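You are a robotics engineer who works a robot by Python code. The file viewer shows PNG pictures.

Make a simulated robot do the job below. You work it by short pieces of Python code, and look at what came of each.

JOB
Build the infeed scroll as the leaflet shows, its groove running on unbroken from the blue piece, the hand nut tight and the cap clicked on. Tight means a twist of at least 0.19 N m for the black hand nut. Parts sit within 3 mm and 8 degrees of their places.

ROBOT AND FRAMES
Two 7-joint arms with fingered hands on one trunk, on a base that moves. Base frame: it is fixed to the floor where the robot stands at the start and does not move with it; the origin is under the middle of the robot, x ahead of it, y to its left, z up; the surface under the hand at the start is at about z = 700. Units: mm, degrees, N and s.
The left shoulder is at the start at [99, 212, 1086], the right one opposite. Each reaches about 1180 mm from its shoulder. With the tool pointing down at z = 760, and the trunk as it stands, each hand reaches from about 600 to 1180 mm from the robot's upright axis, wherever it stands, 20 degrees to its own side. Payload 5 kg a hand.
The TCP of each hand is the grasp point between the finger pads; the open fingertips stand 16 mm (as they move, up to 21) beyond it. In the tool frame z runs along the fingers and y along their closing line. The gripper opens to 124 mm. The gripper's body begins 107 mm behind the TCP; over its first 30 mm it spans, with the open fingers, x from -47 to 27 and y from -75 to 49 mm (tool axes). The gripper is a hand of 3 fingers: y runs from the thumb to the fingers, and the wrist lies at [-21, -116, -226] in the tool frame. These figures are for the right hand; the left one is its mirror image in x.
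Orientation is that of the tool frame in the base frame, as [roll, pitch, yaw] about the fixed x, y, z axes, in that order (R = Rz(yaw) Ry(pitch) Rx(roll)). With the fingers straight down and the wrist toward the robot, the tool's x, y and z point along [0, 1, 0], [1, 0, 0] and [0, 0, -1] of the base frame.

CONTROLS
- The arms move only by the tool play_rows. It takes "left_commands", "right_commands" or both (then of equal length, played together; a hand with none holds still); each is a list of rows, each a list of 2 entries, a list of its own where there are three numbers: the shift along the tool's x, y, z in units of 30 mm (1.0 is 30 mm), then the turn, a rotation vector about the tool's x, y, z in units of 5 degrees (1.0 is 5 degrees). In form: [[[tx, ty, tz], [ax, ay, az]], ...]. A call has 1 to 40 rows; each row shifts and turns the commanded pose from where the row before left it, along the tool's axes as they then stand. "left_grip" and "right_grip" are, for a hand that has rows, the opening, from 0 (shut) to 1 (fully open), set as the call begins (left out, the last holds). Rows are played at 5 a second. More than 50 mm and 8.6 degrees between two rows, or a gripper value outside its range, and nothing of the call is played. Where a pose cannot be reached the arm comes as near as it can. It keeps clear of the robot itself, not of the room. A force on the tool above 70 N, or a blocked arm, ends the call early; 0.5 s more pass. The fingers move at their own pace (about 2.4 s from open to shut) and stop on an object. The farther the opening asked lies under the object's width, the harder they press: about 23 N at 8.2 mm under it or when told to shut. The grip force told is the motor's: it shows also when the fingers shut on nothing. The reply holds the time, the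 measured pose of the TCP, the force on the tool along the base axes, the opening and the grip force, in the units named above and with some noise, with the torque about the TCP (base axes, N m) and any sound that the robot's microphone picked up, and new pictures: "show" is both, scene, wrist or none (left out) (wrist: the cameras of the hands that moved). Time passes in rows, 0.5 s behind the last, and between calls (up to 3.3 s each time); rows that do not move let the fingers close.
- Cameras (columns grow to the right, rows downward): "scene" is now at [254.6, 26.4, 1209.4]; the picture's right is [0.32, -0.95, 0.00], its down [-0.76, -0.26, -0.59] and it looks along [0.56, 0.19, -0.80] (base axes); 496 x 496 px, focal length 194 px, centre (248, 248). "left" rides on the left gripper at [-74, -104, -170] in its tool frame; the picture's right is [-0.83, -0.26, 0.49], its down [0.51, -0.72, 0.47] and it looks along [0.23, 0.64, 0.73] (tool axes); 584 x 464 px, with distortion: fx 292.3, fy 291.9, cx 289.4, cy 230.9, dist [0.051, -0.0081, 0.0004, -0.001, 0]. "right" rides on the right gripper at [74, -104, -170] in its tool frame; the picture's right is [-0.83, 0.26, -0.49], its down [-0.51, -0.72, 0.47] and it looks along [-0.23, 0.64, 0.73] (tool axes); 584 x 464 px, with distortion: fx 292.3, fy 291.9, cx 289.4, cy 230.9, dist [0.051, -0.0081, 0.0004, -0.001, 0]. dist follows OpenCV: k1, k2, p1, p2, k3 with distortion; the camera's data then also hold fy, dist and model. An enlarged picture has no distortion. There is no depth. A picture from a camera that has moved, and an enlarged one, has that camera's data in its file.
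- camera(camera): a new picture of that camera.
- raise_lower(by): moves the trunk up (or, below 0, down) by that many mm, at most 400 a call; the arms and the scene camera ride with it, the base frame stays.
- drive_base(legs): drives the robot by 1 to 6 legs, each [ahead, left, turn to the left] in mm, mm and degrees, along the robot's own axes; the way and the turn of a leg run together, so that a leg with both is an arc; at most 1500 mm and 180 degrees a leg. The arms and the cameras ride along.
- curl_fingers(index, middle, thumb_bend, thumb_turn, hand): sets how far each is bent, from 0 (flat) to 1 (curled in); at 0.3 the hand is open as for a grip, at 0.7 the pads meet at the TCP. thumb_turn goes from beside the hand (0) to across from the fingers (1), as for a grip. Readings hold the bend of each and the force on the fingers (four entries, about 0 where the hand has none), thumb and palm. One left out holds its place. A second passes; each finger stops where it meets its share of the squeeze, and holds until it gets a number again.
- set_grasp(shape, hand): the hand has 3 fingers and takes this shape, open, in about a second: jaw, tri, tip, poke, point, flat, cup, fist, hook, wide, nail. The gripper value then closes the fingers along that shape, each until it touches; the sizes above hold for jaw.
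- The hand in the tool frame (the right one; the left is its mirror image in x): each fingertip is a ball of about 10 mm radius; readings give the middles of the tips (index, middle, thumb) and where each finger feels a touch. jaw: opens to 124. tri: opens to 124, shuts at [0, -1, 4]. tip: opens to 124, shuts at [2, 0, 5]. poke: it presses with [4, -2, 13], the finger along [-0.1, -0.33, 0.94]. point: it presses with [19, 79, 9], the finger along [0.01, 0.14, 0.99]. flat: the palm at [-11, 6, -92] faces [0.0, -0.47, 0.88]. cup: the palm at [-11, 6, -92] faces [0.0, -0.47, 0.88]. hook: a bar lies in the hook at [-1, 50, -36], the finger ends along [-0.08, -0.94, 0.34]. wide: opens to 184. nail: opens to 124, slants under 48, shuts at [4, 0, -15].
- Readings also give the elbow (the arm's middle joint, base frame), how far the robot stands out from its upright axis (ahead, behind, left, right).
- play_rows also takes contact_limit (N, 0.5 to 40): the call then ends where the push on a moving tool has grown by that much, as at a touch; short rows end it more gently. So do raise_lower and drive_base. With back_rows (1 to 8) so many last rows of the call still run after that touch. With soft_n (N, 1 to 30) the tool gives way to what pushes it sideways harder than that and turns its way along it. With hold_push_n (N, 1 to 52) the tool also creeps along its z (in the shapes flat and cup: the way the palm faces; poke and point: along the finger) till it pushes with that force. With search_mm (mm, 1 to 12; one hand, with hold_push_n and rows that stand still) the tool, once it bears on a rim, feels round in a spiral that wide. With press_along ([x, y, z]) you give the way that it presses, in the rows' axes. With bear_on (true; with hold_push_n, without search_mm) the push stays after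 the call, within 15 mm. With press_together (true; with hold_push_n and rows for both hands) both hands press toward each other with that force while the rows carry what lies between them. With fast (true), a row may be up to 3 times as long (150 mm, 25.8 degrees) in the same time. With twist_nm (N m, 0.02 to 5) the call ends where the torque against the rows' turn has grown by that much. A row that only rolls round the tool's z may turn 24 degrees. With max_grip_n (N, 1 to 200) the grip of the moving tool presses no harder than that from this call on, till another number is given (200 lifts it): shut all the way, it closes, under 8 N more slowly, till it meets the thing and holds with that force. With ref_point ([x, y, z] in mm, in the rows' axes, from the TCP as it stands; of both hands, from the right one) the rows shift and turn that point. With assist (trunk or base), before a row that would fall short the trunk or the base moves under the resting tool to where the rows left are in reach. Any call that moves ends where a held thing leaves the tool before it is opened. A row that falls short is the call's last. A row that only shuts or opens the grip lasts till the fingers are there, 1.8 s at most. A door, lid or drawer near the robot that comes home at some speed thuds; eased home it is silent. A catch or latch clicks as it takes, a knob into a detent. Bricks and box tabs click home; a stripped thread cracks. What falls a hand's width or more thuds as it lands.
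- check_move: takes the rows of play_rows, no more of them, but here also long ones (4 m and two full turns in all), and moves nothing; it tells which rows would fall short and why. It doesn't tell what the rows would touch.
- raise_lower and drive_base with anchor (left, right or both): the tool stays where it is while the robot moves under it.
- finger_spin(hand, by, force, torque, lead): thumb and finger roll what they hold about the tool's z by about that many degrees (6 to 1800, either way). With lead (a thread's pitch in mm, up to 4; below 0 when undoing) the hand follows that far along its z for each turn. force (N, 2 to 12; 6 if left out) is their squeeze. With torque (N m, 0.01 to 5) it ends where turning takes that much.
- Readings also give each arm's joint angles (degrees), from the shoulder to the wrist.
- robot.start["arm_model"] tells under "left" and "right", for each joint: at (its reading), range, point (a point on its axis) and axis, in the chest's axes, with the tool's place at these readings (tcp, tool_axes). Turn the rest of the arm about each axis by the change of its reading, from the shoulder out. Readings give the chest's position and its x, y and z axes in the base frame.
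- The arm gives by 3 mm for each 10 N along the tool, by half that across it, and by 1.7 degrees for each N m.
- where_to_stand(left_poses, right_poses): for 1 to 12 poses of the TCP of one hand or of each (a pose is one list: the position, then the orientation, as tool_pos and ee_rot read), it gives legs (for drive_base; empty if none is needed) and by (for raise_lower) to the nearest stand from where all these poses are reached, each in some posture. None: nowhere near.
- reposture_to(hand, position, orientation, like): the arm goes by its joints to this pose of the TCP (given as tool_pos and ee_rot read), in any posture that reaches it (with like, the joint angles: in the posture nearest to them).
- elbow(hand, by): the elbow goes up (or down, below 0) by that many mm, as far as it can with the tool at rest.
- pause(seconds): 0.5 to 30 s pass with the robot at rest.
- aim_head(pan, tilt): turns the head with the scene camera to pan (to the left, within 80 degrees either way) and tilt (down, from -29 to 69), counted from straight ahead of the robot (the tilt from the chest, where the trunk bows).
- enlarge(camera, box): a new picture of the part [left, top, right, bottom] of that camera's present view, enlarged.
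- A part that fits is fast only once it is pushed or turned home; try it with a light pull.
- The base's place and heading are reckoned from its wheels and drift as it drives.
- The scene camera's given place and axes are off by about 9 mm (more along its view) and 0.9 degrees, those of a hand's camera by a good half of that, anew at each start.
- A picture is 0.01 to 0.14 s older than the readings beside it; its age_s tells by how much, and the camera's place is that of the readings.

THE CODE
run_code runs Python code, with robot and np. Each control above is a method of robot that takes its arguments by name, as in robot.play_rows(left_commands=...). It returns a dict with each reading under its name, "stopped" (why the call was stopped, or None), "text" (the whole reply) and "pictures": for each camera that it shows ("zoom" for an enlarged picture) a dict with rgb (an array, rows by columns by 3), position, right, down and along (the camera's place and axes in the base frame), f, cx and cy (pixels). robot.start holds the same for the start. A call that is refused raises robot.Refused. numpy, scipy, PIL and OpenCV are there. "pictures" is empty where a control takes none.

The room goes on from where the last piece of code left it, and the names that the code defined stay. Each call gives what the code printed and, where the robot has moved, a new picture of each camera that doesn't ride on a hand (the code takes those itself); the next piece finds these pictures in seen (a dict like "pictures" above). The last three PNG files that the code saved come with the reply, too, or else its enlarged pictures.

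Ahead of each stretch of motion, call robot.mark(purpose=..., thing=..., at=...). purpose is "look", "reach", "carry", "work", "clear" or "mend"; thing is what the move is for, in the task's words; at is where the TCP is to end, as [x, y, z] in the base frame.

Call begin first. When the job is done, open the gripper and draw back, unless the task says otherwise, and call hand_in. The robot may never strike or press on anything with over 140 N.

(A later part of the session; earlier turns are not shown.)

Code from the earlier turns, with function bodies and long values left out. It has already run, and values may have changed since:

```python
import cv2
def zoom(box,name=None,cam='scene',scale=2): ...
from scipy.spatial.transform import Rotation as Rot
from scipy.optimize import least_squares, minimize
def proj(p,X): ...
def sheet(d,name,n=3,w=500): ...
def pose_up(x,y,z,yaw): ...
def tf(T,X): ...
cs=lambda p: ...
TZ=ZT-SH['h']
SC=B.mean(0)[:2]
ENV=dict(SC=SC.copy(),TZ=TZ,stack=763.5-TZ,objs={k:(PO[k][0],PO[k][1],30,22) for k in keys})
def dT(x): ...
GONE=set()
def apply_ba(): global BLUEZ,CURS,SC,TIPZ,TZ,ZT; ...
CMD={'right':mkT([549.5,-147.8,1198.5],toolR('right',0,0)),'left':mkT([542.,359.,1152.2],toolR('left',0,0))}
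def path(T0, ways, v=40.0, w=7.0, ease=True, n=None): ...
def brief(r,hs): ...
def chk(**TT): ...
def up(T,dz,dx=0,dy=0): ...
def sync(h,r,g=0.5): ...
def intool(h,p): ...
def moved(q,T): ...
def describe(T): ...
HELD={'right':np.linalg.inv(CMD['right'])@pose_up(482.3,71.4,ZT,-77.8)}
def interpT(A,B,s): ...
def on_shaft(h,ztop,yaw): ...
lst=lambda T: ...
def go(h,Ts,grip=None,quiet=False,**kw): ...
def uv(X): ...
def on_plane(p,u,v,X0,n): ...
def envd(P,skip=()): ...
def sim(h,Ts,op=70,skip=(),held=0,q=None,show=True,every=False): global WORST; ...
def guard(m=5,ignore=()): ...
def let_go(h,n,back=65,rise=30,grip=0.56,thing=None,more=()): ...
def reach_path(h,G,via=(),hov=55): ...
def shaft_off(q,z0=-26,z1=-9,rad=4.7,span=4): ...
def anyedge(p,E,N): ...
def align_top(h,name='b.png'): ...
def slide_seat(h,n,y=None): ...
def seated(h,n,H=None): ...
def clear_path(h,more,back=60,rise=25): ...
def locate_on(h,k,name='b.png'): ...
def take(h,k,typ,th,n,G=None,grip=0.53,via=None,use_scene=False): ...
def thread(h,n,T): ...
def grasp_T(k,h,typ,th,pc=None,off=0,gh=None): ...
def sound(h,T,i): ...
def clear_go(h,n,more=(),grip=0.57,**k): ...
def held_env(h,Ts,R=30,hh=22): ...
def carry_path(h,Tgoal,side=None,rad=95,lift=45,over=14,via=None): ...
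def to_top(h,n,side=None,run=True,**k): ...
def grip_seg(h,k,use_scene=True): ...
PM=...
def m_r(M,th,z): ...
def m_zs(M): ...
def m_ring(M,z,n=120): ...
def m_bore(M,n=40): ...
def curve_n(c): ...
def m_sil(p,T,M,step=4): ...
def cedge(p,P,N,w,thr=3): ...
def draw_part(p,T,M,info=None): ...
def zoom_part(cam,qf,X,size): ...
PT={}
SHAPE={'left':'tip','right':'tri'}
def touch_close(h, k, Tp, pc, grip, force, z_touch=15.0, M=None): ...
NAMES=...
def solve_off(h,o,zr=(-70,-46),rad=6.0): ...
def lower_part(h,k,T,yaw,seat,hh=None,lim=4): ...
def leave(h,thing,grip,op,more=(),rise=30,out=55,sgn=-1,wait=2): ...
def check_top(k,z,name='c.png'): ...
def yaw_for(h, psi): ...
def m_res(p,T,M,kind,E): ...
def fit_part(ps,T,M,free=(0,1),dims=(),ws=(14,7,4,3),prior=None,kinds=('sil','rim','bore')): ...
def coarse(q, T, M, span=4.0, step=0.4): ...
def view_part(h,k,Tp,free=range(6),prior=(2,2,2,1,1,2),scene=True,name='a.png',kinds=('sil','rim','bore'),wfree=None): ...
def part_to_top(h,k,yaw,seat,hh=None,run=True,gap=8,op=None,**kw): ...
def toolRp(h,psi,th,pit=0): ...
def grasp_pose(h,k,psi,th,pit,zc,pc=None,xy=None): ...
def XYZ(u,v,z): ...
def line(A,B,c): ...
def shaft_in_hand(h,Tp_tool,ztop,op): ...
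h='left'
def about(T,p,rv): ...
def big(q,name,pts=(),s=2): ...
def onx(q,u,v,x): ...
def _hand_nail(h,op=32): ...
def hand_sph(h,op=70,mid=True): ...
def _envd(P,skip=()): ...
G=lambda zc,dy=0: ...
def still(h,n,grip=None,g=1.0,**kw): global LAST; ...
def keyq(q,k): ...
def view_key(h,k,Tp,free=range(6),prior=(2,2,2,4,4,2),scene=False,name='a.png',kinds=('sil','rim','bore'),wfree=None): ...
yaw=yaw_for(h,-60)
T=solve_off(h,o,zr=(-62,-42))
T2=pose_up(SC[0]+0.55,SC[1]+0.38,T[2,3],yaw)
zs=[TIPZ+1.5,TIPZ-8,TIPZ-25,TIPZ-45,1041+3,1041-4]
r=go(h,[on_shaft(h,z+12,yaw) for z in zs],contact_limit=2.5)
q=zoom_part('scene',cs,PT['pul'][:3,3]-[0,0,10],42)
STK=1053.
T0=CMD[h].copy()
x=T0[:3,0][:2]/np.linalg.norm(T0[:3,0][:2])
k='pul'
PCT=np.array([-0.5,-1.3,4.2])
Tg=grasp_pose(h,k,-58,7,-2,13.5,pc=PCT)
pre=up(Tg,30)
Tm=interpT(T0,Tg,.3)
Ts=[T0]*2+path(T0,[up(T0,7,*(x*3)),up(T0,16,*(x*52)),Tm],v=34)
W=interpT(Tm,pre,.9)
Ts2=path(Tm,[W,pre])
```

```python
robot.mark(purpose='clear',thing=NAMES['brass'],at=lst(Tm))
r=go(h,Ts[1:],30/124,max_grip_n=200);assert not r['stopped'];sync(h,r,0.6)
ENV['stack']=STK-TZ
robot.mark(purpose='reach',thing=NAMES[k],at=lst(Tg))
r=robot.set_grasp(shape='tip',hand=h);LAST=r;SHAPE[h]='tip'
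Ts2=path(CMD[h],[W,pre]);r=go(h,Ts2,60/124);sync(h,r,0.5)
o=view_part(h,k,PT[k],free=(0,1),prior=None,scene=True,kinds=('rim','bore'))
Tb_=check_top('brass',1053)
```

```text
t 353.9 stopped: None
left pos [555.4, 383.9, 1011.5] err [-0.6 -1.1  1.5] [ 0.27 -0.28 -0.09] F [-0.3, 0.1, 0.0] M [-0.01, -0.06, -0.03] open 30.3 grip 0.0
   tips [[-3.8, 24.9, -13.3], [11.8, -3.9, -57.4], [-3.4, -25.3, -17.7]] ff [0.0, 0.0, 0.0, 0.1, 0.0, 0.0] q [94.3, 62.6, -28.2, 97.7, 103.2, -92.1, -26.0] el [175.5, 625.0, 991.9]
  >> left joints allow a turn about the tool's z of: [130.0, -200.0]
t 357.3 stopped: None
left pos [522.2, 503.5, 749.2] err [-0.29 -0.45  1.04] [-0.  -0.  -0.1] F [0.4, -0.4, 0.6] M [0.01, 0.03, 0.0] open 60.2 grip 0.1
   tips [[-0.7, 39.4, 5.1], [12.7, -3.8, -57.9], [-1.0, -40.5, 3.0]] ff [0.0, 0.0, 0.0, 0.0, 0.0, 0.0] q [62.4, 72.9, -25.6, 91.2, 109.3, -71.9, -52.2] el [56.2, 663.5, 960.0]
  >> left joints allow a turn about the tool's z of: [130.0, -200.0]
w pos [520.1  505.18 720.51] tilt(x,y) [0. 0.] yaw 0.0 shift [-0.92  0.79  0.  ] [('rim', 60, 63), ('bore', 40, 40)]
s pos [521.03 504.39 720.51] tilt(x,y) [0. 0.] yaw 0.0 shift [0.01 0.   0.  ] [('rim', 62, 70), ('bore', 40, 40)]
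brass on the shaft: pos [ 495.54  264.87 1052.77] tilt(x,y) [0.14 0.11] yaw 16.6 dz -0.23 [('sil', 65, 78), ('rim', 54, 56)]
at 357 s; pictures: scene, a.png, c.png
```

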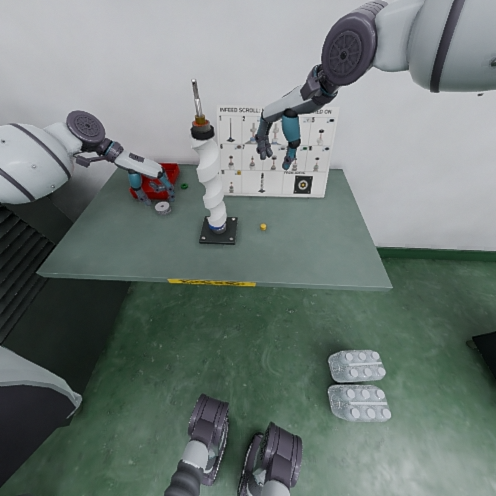

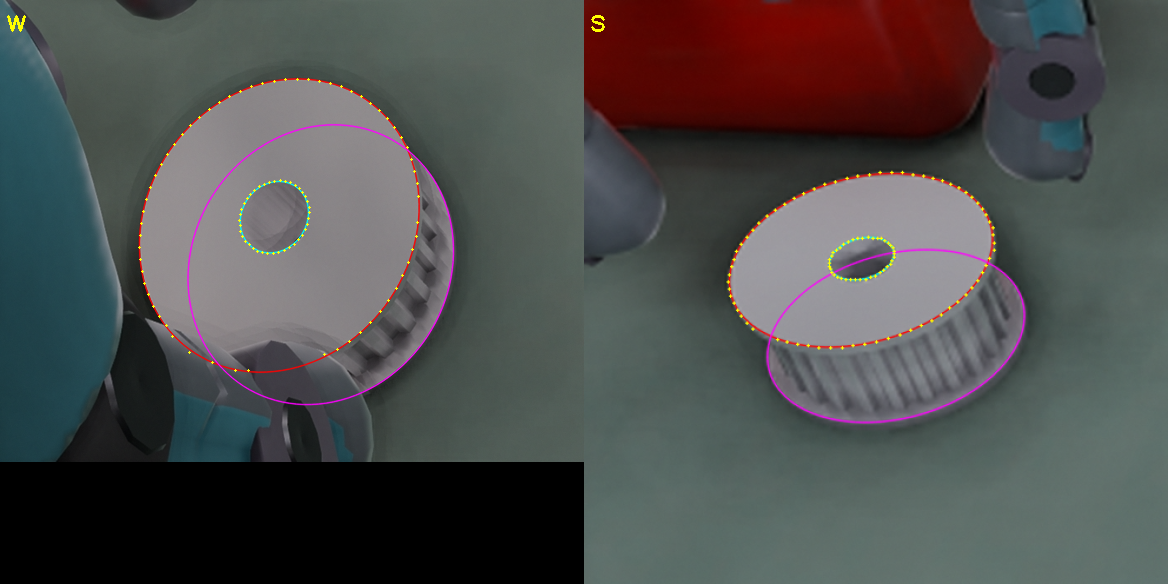

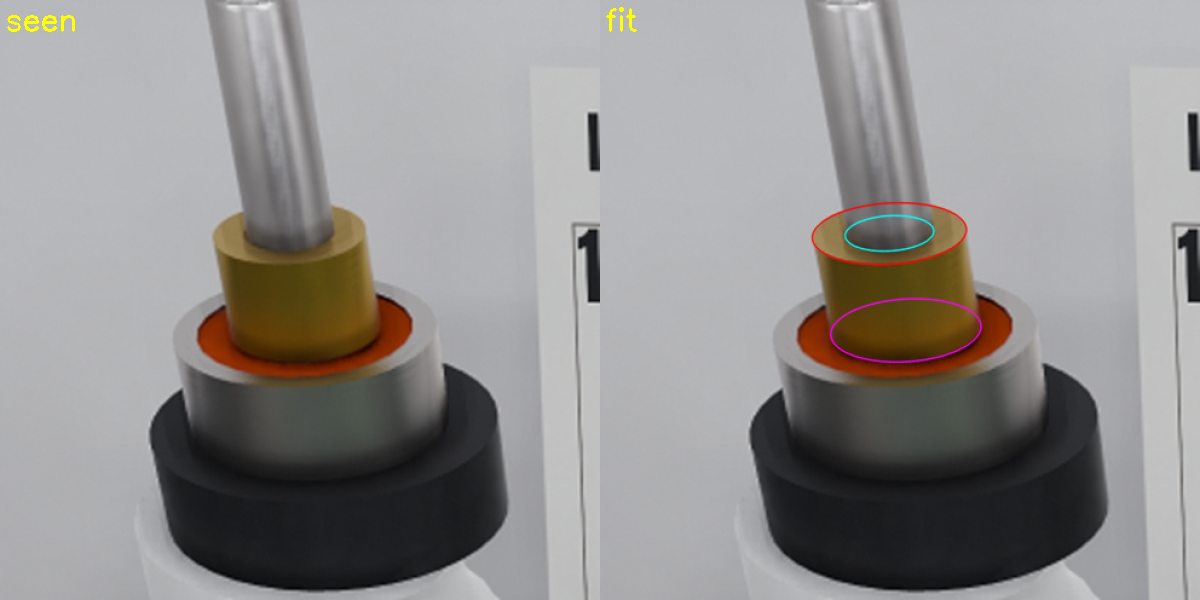

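```python
xy=(o['w'][0][:2,3]*.7+o['s'][0][:2,3]*.3);pc=np.array([-0.9,-0.9,4.1])
G=lambda zc:grasp_pose(h,k,-58,7,-1.3,zc,pc=pc,xy=xy)
r=go(h,[G(28),G(15),G(8)],contact_limit=2.5);print('touch at',tf(CMD[h],pc)[2]-TZ)
r=go(h,[up(CMD[h],0.6)]*4,0,max_grip_n=13)
if r['left_grip_force']<10.5: r=robot.pause(seconds=0.6);LAST=r;brief(r,[h])
print(r.get('left_touch'))
o=view_part(h,k,pose_up(*xy,TZ+20,0),prior=(2,2,1,3,3,2),scene=True);print(np.round(np.linalg.inv(CMD[h])@o['w'][0],2))
```

```text
t 359.5 stopped: stopped in row 3 (left hand): the force on the tool changed by as much as was asked; the commanded pose now lies on the row's line, as far along as the tool got
left pos [522.4, 506.1, 717.6] err [0.41 1.1  5.11] [-0.03 -0.14 -0.09] F [0.2, 0.6, -0.3] M [0.01, 0.0, -0.03] open 60.3 grip 0.0
   tips [[-0.7, 39.4, 5.1], [12.7, -3.8, -57.9], [-1.0, -40.5, 3.0]] ff [0.0, 0.0, 0.1, 0.0, 0.2, 0.0] q [61.5, 72.0, -27.3, 89.9, 108.4, -70.1, -54.1] el [55.6, 661.9, 949.5]
  >> left joints allow a turn about the tool's z of: [130.0, -200.0]
  >> stopped in row 3 (left hand): the force on the tool changed by as much as was asked; the commanded pose now lies on the row's line, as far along as the tool got
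touch at 13.111495902705201
t 361.9 stopped: None
left pos [522.4, 506.1, 717.5] err [ 0.41  1.1  -0.7 ] [-0.12 -0.19 -0.08] F [-0.8, -0.4, 0.4] M [0.02, -0.02, 0.01] open 37.5 grip 12.9
   tips [[-0.6, 27.2, 5.6], [11.2, -4.0, -68.9], [0.0, -29.4, 3.1]] ff [11.9, 0.0, 0.0, 0.0, 12.0, 0.0] q [61.5, 72.0, -27.3, 89.9, 108.5, -70.1, -54.1] el [55.6, 661.9, 949.5]
  >> left joints allow a turn about the tool's z of: [130.0, -200.0]
[[-3.0, 22.9, 1.3], None, [-0.8, -24.0, -1.1]]
w pos [516.91 504.61 722.96] tilt(x,y) [-1.96 -0.95] yaw -0.0 shift [-3.47 -0.33  2.45] [('sil', 132, 138), ('rim', 44, 47), ('bore', 31, 32)]
s pos [517.39 503.83 722.88] tilt(x,y) [-2.28 -0.99] yaw -0.0 shift [-2.99 -1.11  2.37] [('sil', 123, 134), ('rim', 59, 65), ('bore', 35, 36)]
[[ 0.84  0.52 -0.16 -5.06]
 [ 0.53 -0.85  0.02 -2.27]
 [-0.13 -0.1  -0.99 -4.22]
 [ 0.    0.    0.    1.  ]]
at 362 s; pictures: scene, a.png
```

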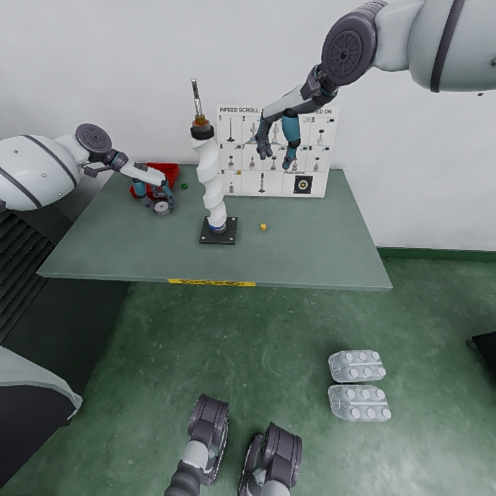

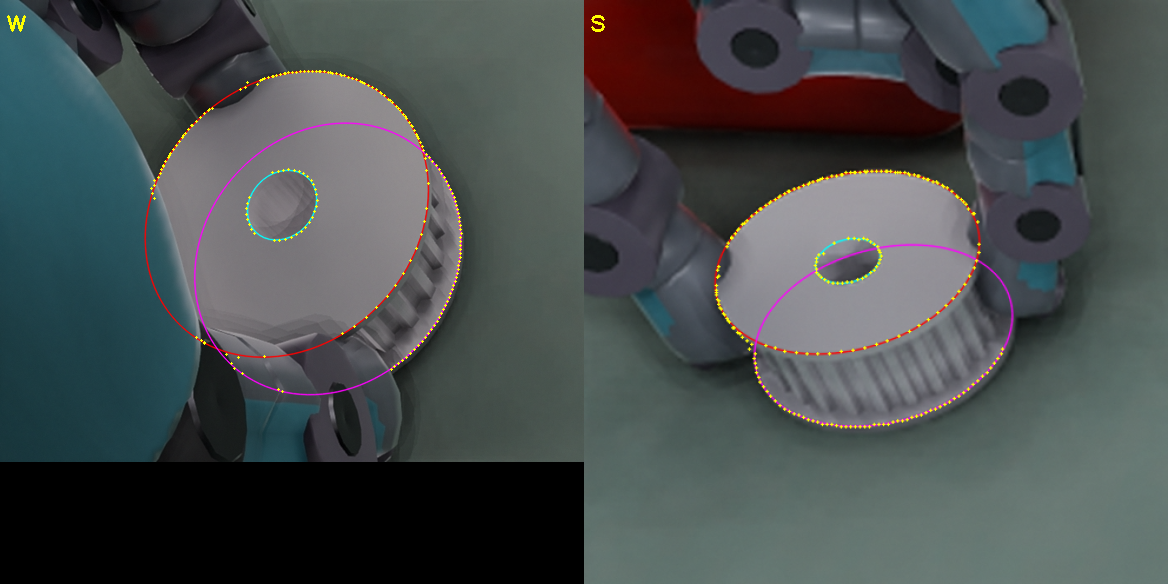

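```python
Tp=interpT(o['w'][0],o['s'][0],.4);HELD[h]=np.linalg.inv(CMD[h])@Tp;GONE.add(k);yaw=yaw_for(h,-60)
r=part_to_top(h,k,yaw,1053,op=40,gap=8,rad=85,lift=50)
print(r.get('left_touch'))
o=view_part(h,k,CMD[h]@HELD[h],prior=(2,2,2,3,3,2))
T=solve_off(h,o,zr=(-56,-40))
```

```text
left 18 rows; margin 15 q [115  59 -41 104 111 -94  -5] [(17, ('shaft', 'tip'), 17), (25, ('tray', 'hand'), 0), (41, ('table', 'hand'), 0), (53, ('stack', 'tip'), 11), (53, ('tray', 'tip'), 3)]
held part: [(17, 'shaft', 17), (34, 'tray', 2), (59, 'stack', 12), (114, 'green', 1)]
left 5 rows; margin 23 q [110  63 -44 108 111 -87  -9] [(-1, ('shaft', 'hand'), 4), (7, ('shaft', 'tip'), 0), (99, ('table', 'tip'), 0), (314, ('leaf', 'hand'), 4), (322, ('wall', 'wrist'), 0)]
every row is in reach
left fingertips at the last pose, as now bent (base frame): [[514.0, 240.0, 1062.0], [519.0, 280.0, 1133.0], [486.0, 290.0, 1063.0]]
t 366.0 stopped: None
left pos [501.4, 264.3, 1132.2] err [ 1.36 -0.51 -1.13] [0.26 0.16 0.19] F [-0.2, 0.2, 0.0] M [-0.01, 0.01, -0.02] open 37.5 grip 12.8
   tips [[-1.4, 25.9, 5.4], [12.8, -1.2, -70.6], [-0.9, -30.5, 3.0]] ff [11.9, 0.0, 0.0, 0.0, 12.0, 0.0] q [108.9, 53.4, -30.2, 104.2, 106.6, -100.6, -2.9] el [252.0, 581.5, 1028.9]
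  >> left joints allow a turn about the tool's z of: [100.0, -120.0]
[[-3.9, 20.7, 0.7], None, [-2.6, -22.9, 0.2]]
w pos [ 494.65  264.14 1138.14] tilt(x,y) [-1.48 -0.99] yaw -2.2 shift [-0.67 -0.24 -0.1 ] [('sil', 103, 121), ('rim', 40, 46), ('bore', 36, 37)]
s pos [ 496.79  261.2  1135.56] tilt(x,y) [-1.28 -0.19] yaw -2.2 shift [ 1.48 -3.18 -2.68] [('sil', 125, 138), ('rim', 34, 38), ('bore', 7, 9)]
scene: shaft 0.10 w 8.7  lateral -3.59 | wrist: shaft -0.80 w 11.3 lateral 0.20 -> offset [ 3.19 -2.26] scene alone [ 1.48 -3.18]
used pos [ 498.5   262.12 1135.24] tilt(x,y) [-1.38 -0.59] yaw -2.2
at 366 s; pictures: scene, a.png, b.png
```

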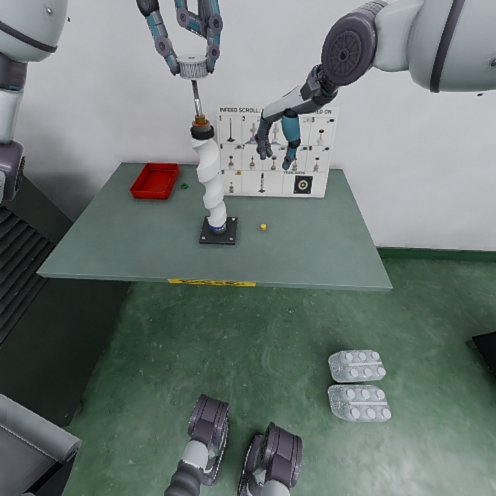

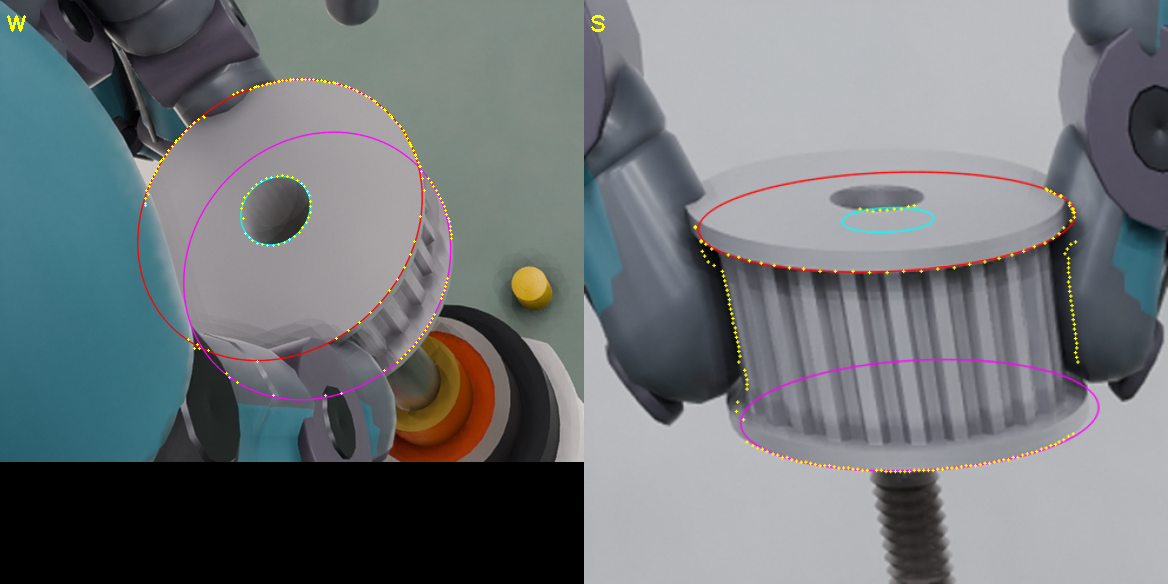

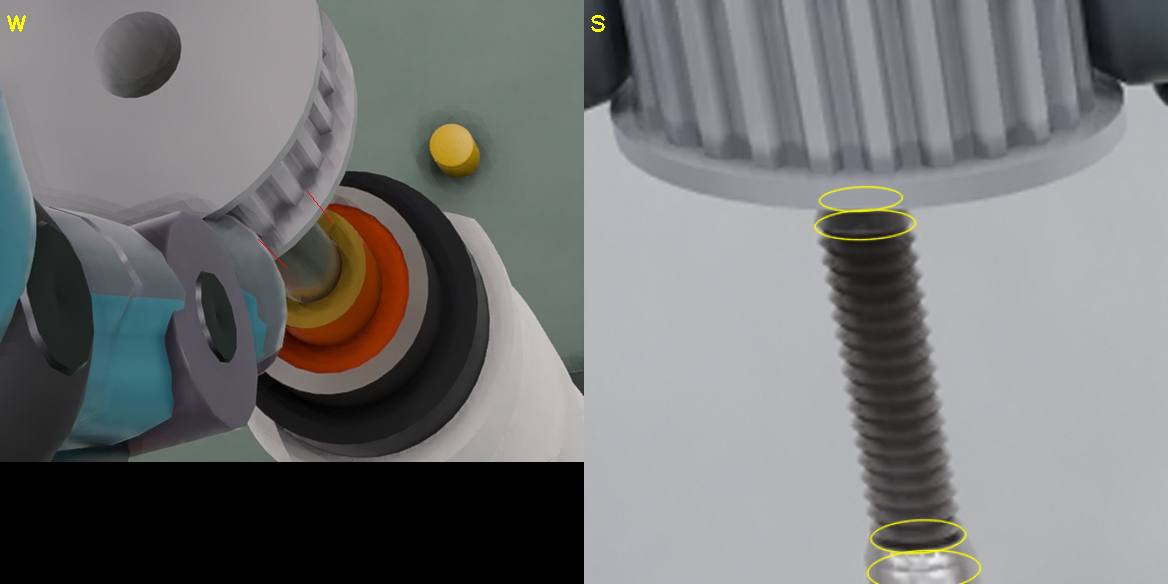

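```python
def circ_pts(q,T,c,n=None):
    R_,z,a0,a1=c;v=np.linalg.inv(T)@np.r_[q['position'],1];b=np.arctan2(v[1],v[0]);t=b+np.radians(np.linspace(a0,a1,n or max(8,int(abs(a1-a0)/4))))
    return tf(T,np.c_[R_*np.cos(t),R_*np.sin(t),np.full(len(t),z)])
def fit_circ(q,T,circs,free=range(6),prior=(3,3,3,3,3,1),ws=(8,5,3),show=None):
    T00=T.copy();T=T.copy();free=list(free)
    for w in ws:
        obs=[]
        for c in circs:
            P=proj(q,circ_pts(q,T,c));D=np.gradient(P,axis=0);N=np.c_[D[:,1],-D[:,0]]/np.linalg.norm(D,axis=1)[:,None];E=cedge(q,P,N,w)
            if len(E): obs.append((c,np.array(E)))
        def res(Tn,c,E):
            P=proj(q,circ_pts(q,Tn,(c[0],c[1],c[2]-12,c[3]+12),240));D=np.gradient(P,axis=0);N=np.c_[D[:,1],-D[:,0]]/np.linalg.norm(D,axis=1)[:,None]
            i=np.linalg.norm(E[:,None,:2]-P[None],axis=2).argmin(1);return ((E[:,:2]-P[i])*N[i]).sum(1)*((Tn[:3,3]-q['position'])@q['along'])/q['f']
        sc=max(.1,w*.03)
        def un(x): d=np.zeros(6);d[free]=x;return T@dT(d)
        def f(x):
            Tn=un(x);r_=np.concatenate([res(Tn,c,E) for c,E in obs])/sc;r_=r_/np.sqrt(1+r_*r_)**.9;D=np.linalg.inv(T00)@Tn
            return np.r_[r_,np.r_[D[:3,3],np.degrees(Rot.from_matrix(D[:3,:3]).as_rotvec())]/np.array(prior)]
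        s=least_squares(f,np.zeros(len(free)),jac=lambda x:np.array([(f(x+e*.02)-f(x-e*.02))/.04 for e in np.eye(len(x))]).T,max_nfev=25);T=un(s.x)
    im=q['rgb'].copy();info=[]
    for c,E in obs:
        cv2.polylines(im,[np.round(proj(q,circ_pts(q,T,c))*8).astype(np.int32)],False,(255,0,0),1,cv2.LINE_AA,3)
        for e in E: cv2.circle(im,(int(round(e[0])),int(round(e[1]))),1,(255,255,0),-1)
        rr_=res(T,c,E);info.append((int((abs(rr_)<.2).sum()),len(E),round(float(np.median(rr_)),2)))
    print(describe(T),info);return T,im
qs_=o['s'][2];T0_=o['s'][0].copy();T0_[:3,3]+=[-.8,1.3,2.6]
Ts_,im1=fit_circ(qs_,T0_,[(25,0,-75,75),(25,0,110,250),(6.13,0,-180,180),(25,-20,-88,88),(25,-2.5,-65,65)])
qw=zoom_part(h,lambda p:moved(intool(h,p),CMD[h]),np.r_[SC,1041],34)
Tsh,im2=fit_circ(qw,pose_up(SC[0]-.5,SC[1]-.8,1041,0),[(18.5,0,-20,150),(15,0,-20,150),(10.5,12,-30,130)],free=(0,1,2),ws=(12,7,4))
sheet({'s':im1,'w':im2},'a.png',2,700)
```

```text
pos [ 496.28  262.03 1137.75] tilt(x,y) [-1.3  -1.28] yaw -2.2 [(37, 37, -0.01), (21, 22, 0.01), (89, 90, -0.03), (19, 26, 0.03)]
pos [ 496.29  262.62 1039.43] tilt(x,y) [0. 0.] yaw 0.0 [(9, 24, -0.0), (6, 18, 0.21), (11, 17, 0.06)]
at 366 s; pictures: a.png
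```

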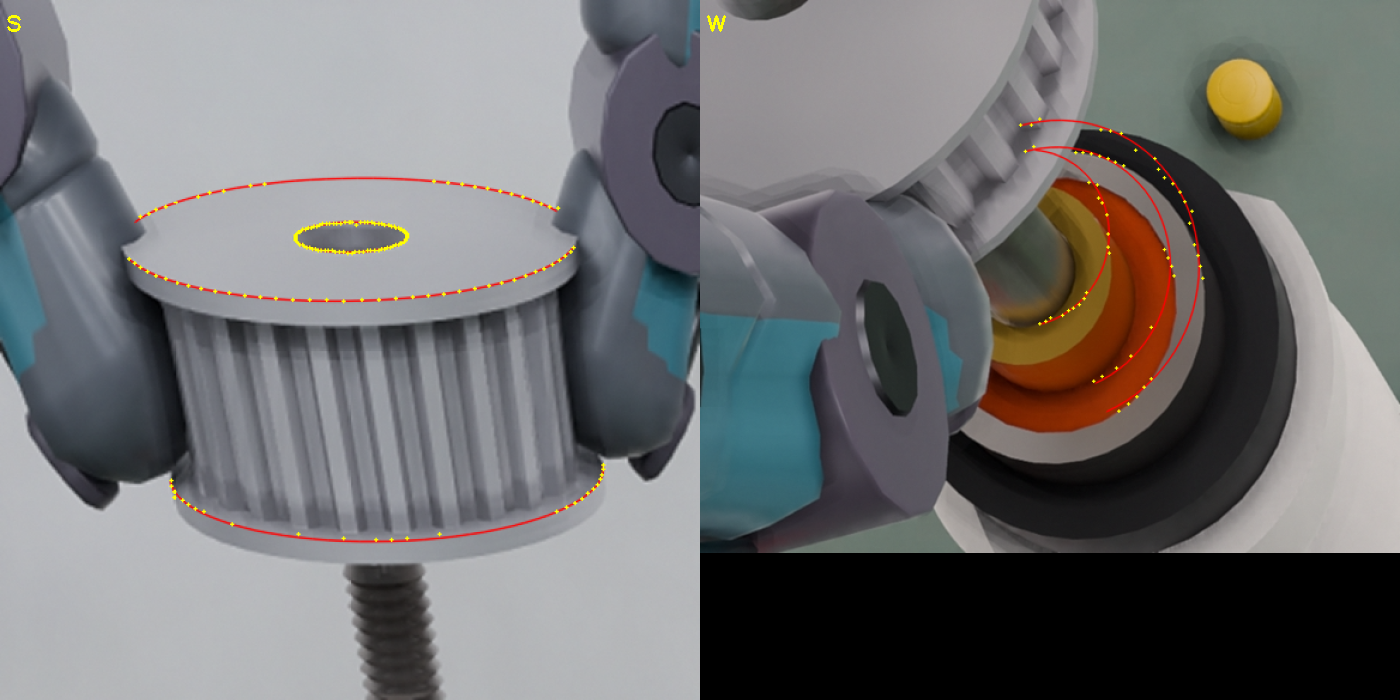

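```python
for hh in (22.5,23,23.5):
    Ts_,im1=fit_circ(qs_,Ts_,[(25,0,-75,75),(25,0,110,250),(6.13,0,-180,180),(25,-hh,-88,88),(25,-3,-65,65)],ws=(5,4))
Ts_,im1=fit_circ(qs_,Ts_,[(25,0,-75,75),(25,0,110,250),(6.13,0,-180,180),(25,-23,-88,88),(25,-3,-65,65)],ws=(5,3))
Tsh,im2=fit_circ(qw,pose_up(SC[0]-1.5,SC[1]+2.5,1041,0),[(18.5,0,-60,130),(15,0,-60,130),(10.5,12,-40,110)],free=(0,1,2),ws=(12,7,4))
sheet({'s':im1,'w':im2},'a.png',2,700)
```

```text
pos [ 501.84  265.26 1136.69] tilt(x,y) [-1.48 -1.37] yaw -2.2 [(32, 37, -0.05), (18, 20, -0.03), (88, 90, -0.04), (38, 44, 0.11), (4, 15, 0.14)]
pos [ 496.01  261.86 1137.81] tilt(x,y) [-1.29 -1.26] yaw -2.2 [(37, 37, -0.0), (19, 20, 0.0), (88, 90, -0.03), (1, 8, 0.3), (3, 16, 0.16)]
pos [ 494.65  261.05 1138.07] tilt(x,y) [-1.23 -1.24] yaw -2.2 [(37, 37, 0.02), (21, 21, 0.02), (89, 90, -0.02), (3, 5, -0.12), (4, 14, -0.06)]
pos [ 495.02  261.27 1138.  ] tilt(x,y) [-1.24 -1.24] yaw -2.2 [(37, 37, 0.01), (21, 21, 0.02), (89, 90, -0.02), (1, 4, 0.18), (6, 11, 0.08)]
pos [ 494.37  267.38 1042.13] tilt(x,y) [0. 0.] yaw 0.0 [(46, 46, 0.01), (47, 47, -0.02), (32, 36, 0.12)]
at 366 s; pictures: a.png
```

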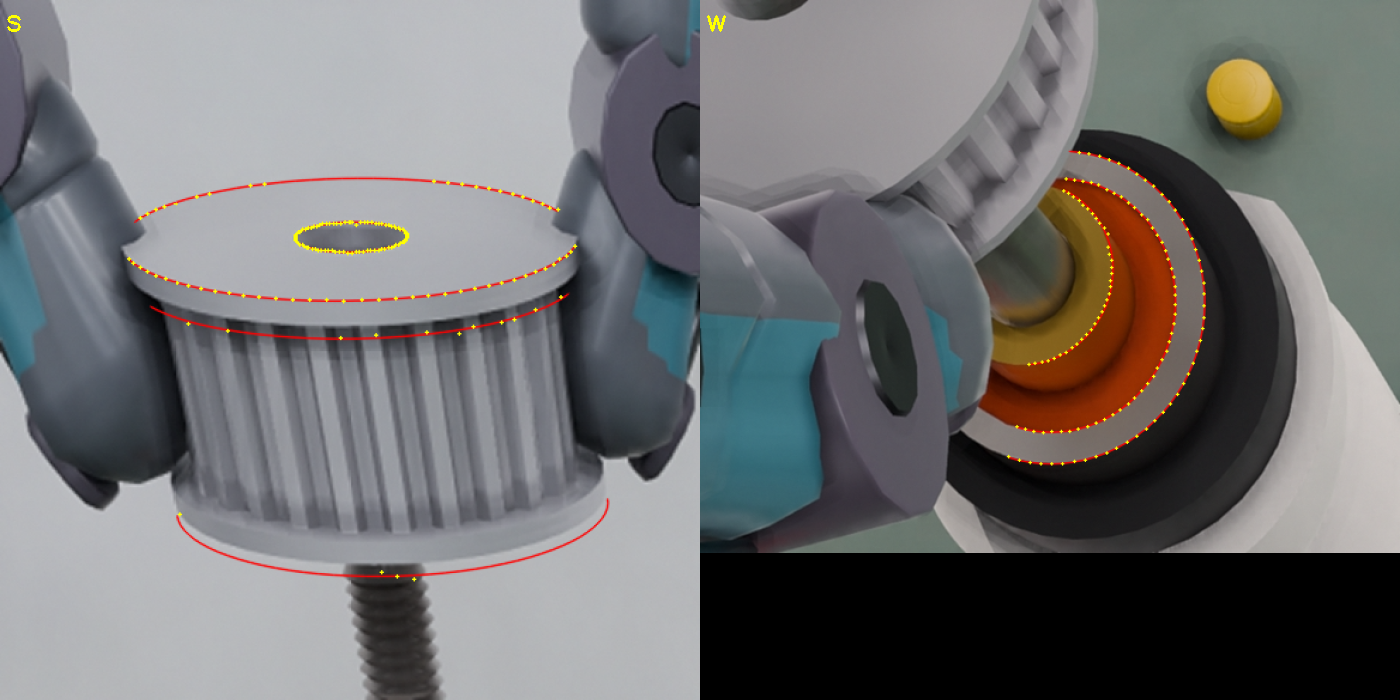

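```python
PM['pul']['h']=22
PUL=[(25,0,-75,75),(25,0,110,250),(6.13,0,-180,180),(25,-22,-88,88),(25,-2,-65,65),(25,-20,-80,80)]
def combine(Tw,Ts_,Tsh,qw,a1=None):
    # part against the shaft: lateral offsets of both cameras, depth only weakly
    qs=zoom_part('scene',cs,np.r_[SC,TIPZ-8],30);n1,a1_,w1,g1=shaft_off(qs,-24,-6);a1=a1_ if a1 is None else a1
    v=Tw[:3,3]-qw['position'];n2=np.array([-v[1],v[0]])/np.hypot(v[0],v[1]);dw=Tw[:2,3]-Tsh[:2,3];ds=Ts_[:2,3]-SC-n1[:2]*a1
    A=np.array([n1[:2]/.15,n2/.25,[.5,0],[0,.5],[.3,0],[0,.3]]);b=np.r_[ds@n1[:2]/.15,dw@n2/.25,dw*.5,ds*.3];e=np.linalg.lstsq(A,b,rcond=None)[0]
    T=interpT(Tw,Ts_,.5);vs=Ts_[:3,3]-qs['position'];vs/=np.linalg.norm(vs);T[:3,3]=np.r_[SC+e,Ts_[2,3]+((SC+e-Ts_[:2,3])@vs[:2])*vs[2]]
    print('wrist alone',dw.round(2),'scene alone',ds.round(2),'a1 %.2f'%a1,'lateral s %.2f w %.2f'%(ds@n1[:2],dw@n2),'->',e.round(2));print('used',describe(T));return T
Ts_,im1=fit_circ(qs_,Ts_,PUL,ws=(5,3))
Tw,im2=fit_circ(o['w'][2],o['w'][0],[(25,0,15,235),(6.13,0,-180,180),(25,-22,25,80),(25,-2,10,70)],ws=(5,3))
T=combine(Tw,Ts_,Tsh,qw);sheet({'s':im1,'w':im2},'a.png',2,700)
```

```text
pos [ 496.22  262.   1137.76] tilt(x,y) [-1.32 -1.29] yaw -2.2 [(37, 37, 0.01), (20, 21, 0.02), (89, 90, -0.03), (44, 44, 0.0), (32, 32, -0.02), (16, 21, 0.02)]
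pos [ 494.68  264.13 1138.07] tilt(x,y) [-1.52 -0.79] yaw -2.2 [(38, 43, 0.01), (82, 83, -0.09), (13, 13, 0.01), (11, 11, 0.04)]
wrist alone [ 0.31 -3.25] scene alone [ 0.96 -2.46] a1 0.10 lateral s -2.60 w -2.36 -> [ 0.04 -3.02]
used pos [ 495.35  261.35 1137.94] tilt(x,y) [-1.42 -1.04] yaw -2.2
at 366 s; pictures: a.png
```

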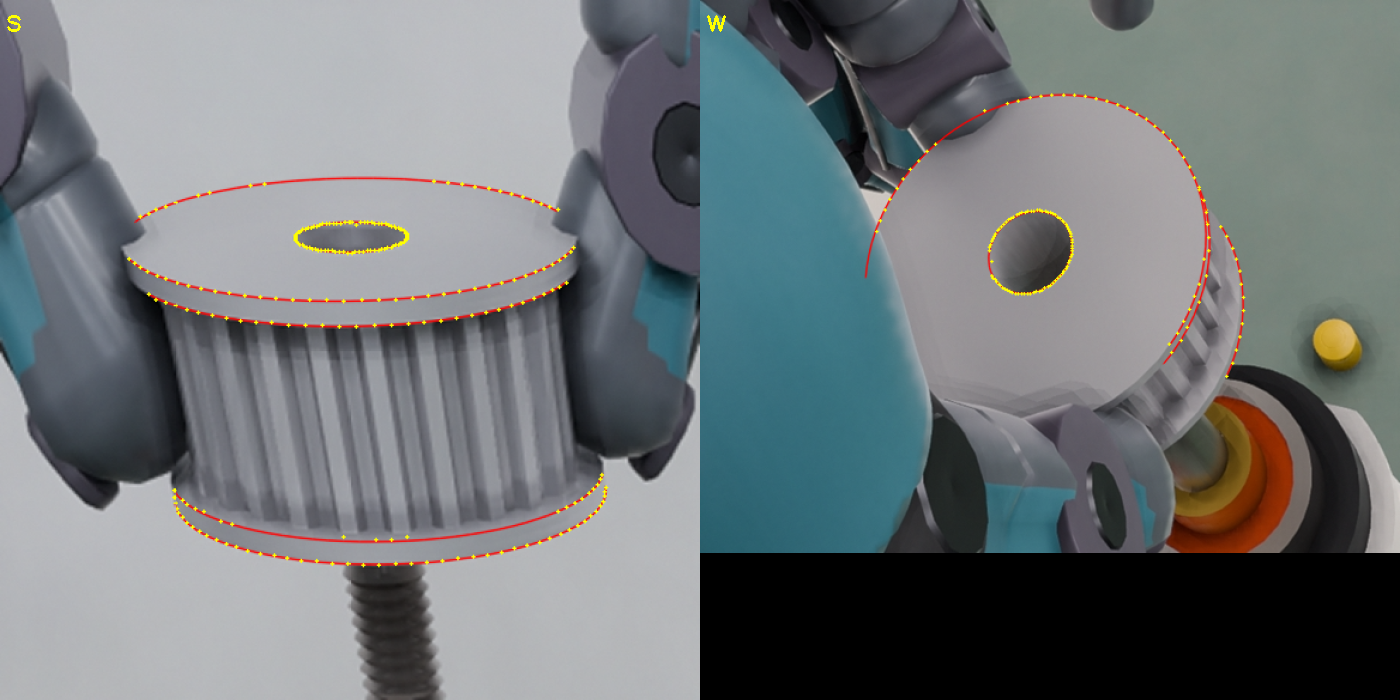

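```python
r=lower_part(h,k,T,yaw,1053,hh=22,lim=3.5)
print(r.get('left_touch'))
q=zoom_part('scene',cs,np.r_[SC,1075],52);big(q,'a.png')
```

```text
t 369.7 stopped: stopped in row 5 (left hand): the force on the tool changed by as much as was asked; the commanded pose now lies on the row's line, as far along as the tool got
left pos [501.3, 266.3, 1068.5] err [ 1.41 -1.45  2.28] [-0.07  0.15  0.17] F [-0.2, 0.5, 0.3] M [-0.02, 0.02, 0.04] open 37.4 grip 13.2
   tips [[-1.4, 27.9, 5.1], [12.8, -1.2, -70.6], [0.4, -30.0, 3.4]] ff [12.3, 0.0, 0.0, 0.0, 12.5, 0.0] q [100.8, 56.5, -29.5, 107.3, 106.3, -95.3, -5.8] el [222.0, 601.1, 995.2]
  >> left joints allow a turn about the tool's z of: [120.0, -150.0]
  >> stopped in row 5 (left hand): the force on the tool changed by as much as was asked; the commanded pose now lies on the row's line, as far along as the tool got
bottom at 1051.284322468851 wanted 1053
[[-2.4, 21.2, 1.7], None, [0.1, -22.9, 0.2]]
at 370 s; pictures: scene, a.png
```

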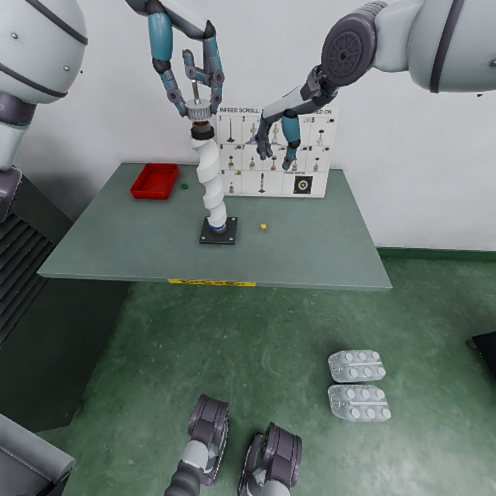

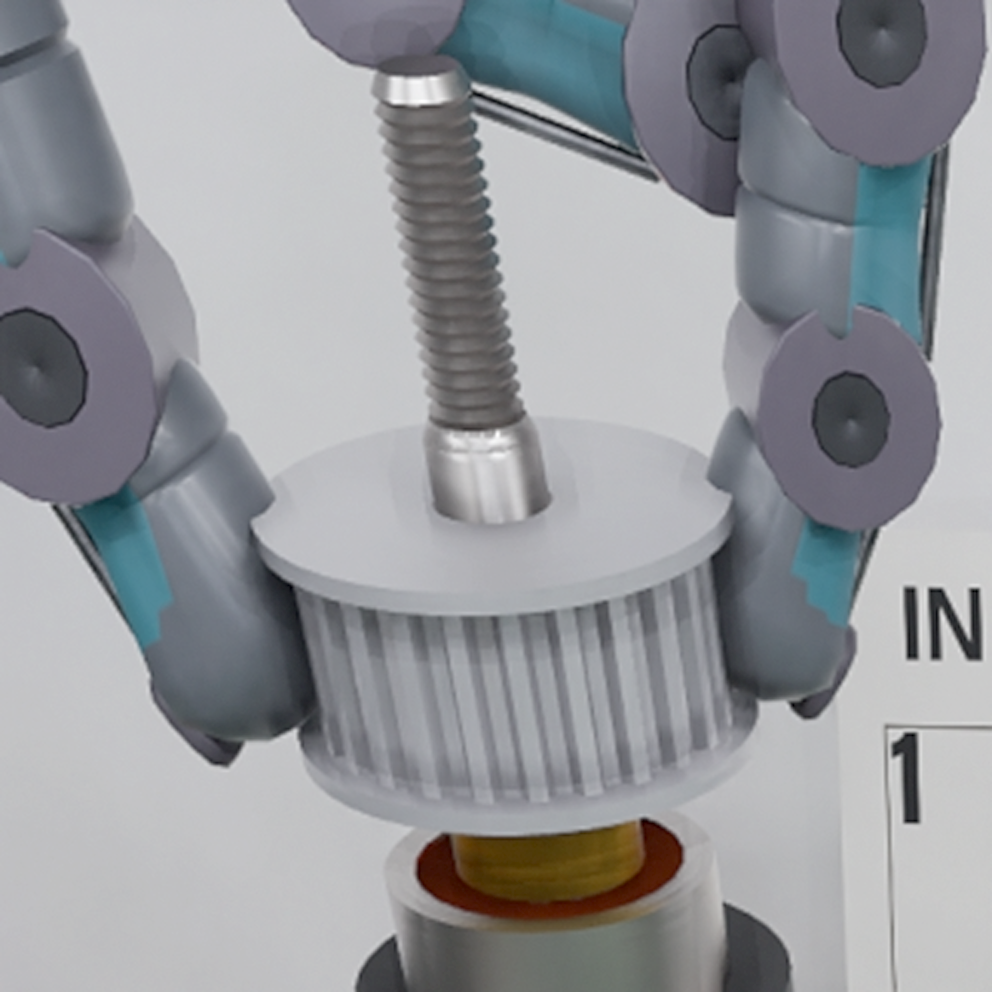

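```python
q=zoom_part('scene',cs,np.r_[SC,1066],36)
Tq,im1=fit_circ(q,pose_up(SC[0],SC[1],1075,0),[(25,0,-70,70),(25,0,115,150),(25,0,210,245),(25,-22,-85,85),(25,-2,-65,65)],prior=(.5,.5,3,3,3,1),ws=(9,5,3))
assert abs(Tq[2,3]-1075)<1.0
STK=1075.;ENV['stack']=1029-TZ
T0=CMD[h].copy();x=T0[:3,0][:2]/np.linalg.norm(T0[:3,0][:2])
k='green';pcn=np.array([-3.6,-1.4,-15.3])
Tg=grasp_pose(h,k,0,2,-1,10.5,pc=pcn);pre=up(Tg,24)
Tm=interpT(T0,Tg,.25);Tm[:3,3]=[590,375,1030]
Ts=[T0]*2+path(T0,[up(T0,6,*(x*4)),up(T0,12,*(x*62)),Tm],v=34);sim(h,Ts,op=60);print(WORST)
W=interpT(Tm,pre,.92);W[:3,3]=pre[:3,3]+[-6,-12,55];Ts2=path(Tm,[W,pre],v=36);sim(h,[Tm],op=124);sim(h,Ts2,op=70);SHAPE[h]='nail';sim(h,Ts2[-4:],op=38);sim(h,[pre,Tg],op=38,skip=('green',));SHAPE[h]='tip'
t=chk(left=Ts+Ts2+[Tg]);sheet({'s':im1},'a.png',1,700)
```

```text
pos [ 495.85  264.63 1074.76] tilt(x,y) [-0.03 -0.03] yaw -0.0 [(28, 28, 0.01), (7, 7, 0.03), (8, 8, 0.0), (32, 32, 0.03), (32, 32, -0.01)]
left 9 rows; margin 20 q [105  64 -41  95 101 -87 -12] [(2, ('shaft', 'hand'), 0), (25, ('stack', 'tip'), 0), (30, ('shaft', 'tip'), 3), (99, ('table', 'tip'), 0)]
[(2, ('shaft', 'hand'), 0), (25, ('stack', 'tip'), 0), (30, ('shaft', 'tip'), 3), (99, ('table', 'tip'), 0)]
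left 1 rows; margin 23 q [100  60 -31  95  97 -92 -11] [(99, ('table', 'tip'), 0), (114, ('stack', 'tip'), 0), (125, ('shaft', 'hand'), 0)]
left 12 rows; margin 25 q [ 77  65 -41  92  60 -56  22] [(8, ('tray', 'tip'), 11), (18, ('green', 'tip'), 11), (37, ('table', 'hand'), 11), (84, ('leaf', 'tip'), 6), (93, ('nut', 'tip'), 8)]
left 4 rows; margin 49 q [ 73  63 -35  92  59 -58  20] [(9, ('tray', 'tip'), 3), (19, ('green', 'tip'), 3), (42, ('table', 'hand'), 3), (99, ('table', 'tip'), 0)]
left 2 rows; margin 52 q [ 71  62 -35  91  57 -57  20] [(8, ('tray', 'hand'), 1), (9, ('tray', 'tip'), 0), (18, ('table', 'hand'), 1), (61, ('nut', 'hand'), 1)]
every row is in reach
left fingertips at the last pose, as now bent (base frame): [[701.0, 505.0, 691.0], [670.0, 520.0, 766.0], [643.0, 506.0, 692.0]]
at 370 s; pictures: scene, a.png
```

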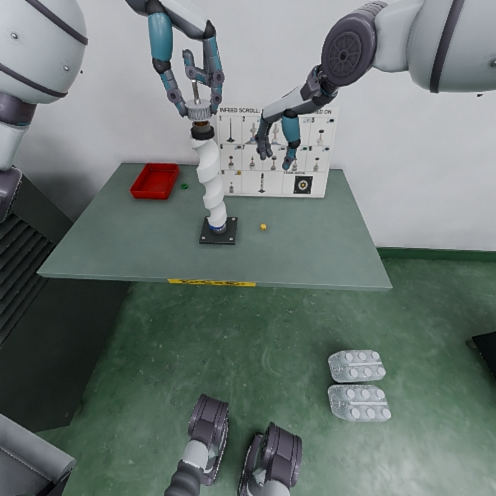

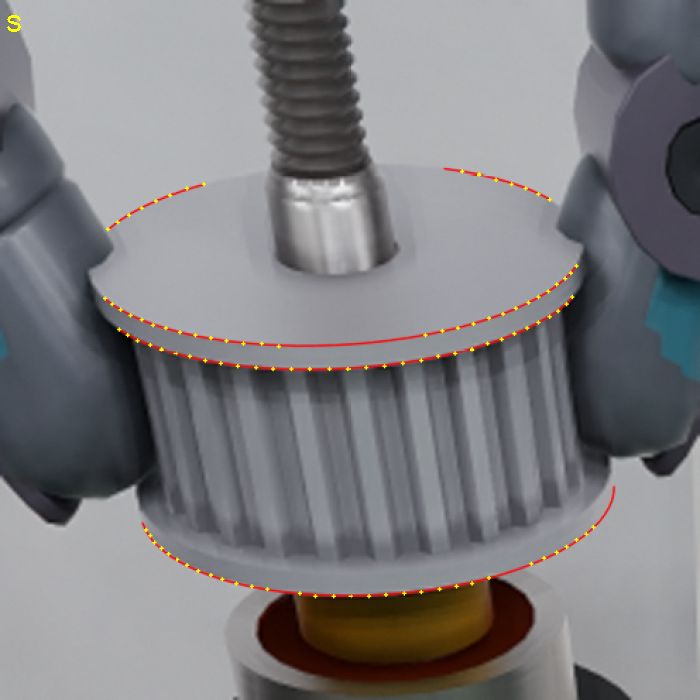

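```python
Tg=grasp_pose(h,k,6,2,-1,10.5,pc=pcn);pre=up(Tg,34);W=interpT(Tm,pre,.92);W[:3,3]=pre[:3,3]+[-6,-12,55]
robot.mark(purpose='clear',thing=NAMES['pul'],at=lst(Tm))
r=go(h,Ts,61/124,max_grip_n=200);assert not r['stopped'];sync(h,r,0.6)
ENV['stack']=STK-TZ
robot.mark(purpose='reach',thing=NAMES[k],at=lst(Tg))
r=robot.set_grasp(shape='nail',hand=h);LAST=r;SHAPE[h]='nail'
Ts2=path(CMD[h],[W,pre],v=34);r=go(h,Ts2,38/124);sync(h,r,0.5)
o=view_key(h,k,PT[k],free=(0,1),prior=None,scene=True)
pl=zoom([190,200,366,340],cam='left');big(moved(intool(h,pl),CMD[h]),'b.png')
```

```text
t 373.0 stopped: None
left pos [591.6, 374.6, 1030.2] err [ 1.6 -0.4  0.2] [ 0.01  0.05 -0.01] F [0.4, 0.0, 0.4] M [0.0, -0.02, 0.03] open 60.9 grip 0.0
   tips [[-0.1, 40.2, 4.9], [12.6, -3.8, -57.1], [-0.1, -41.6, 3.2]] ff [0.0, 0.0, 0.1, 0.1, 0.1, 0.0] q [98.7, 59.0, -30.0, 95.0, 96.0, -92.5, -11.0] el [205.4, 614.2, 992.3]
  >> left joints allow a turn about the tool's z of: [110.0, -200.0]
t 376.8 stopped: None
left pos [672.3, 506.9, 729.6] err [-0.34  1.3  -0.02] [ 0.29  0.13 -0.3 ] F [0.0, 0.1, -0.1] M [-0.01, 0.0, -0.02] open 37.5 grip 0.1
   tips [[-4.3, 29.0, -13.6], [12.9, -4.6, -57.2], [-2.1, -30.5, -15.8]] ff [0.1, 0.1, 0.1, 0.1, 0.0, 0.0] q [74.6, 64.1, -37.6, 93.5, 54.5, -60.0, 28.9] el [121.9, 632.0, 927.3]
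  >> left joints allow a turn about the tool's z of: [180.0, -150.0]
w pos [670.42 503.08 708.51] tilt(x,y) [0. 0.] yaw 0.0 shift [-0.87  0.7   0.  ] [('sil', 150, 151), ('rim', 54, 54), ('bore', 39, 40)]
s pos [671.31 502.32 708.51] tilt(x,y) [0. 0.] yaw 0.0 shift [ 0.01 -0.07  0.  ] [('sil', 73, 82), ('rim', 64, 70), ('bore', 40, 40)]
at 377 s; pictures: scene, a.png, b.png
```

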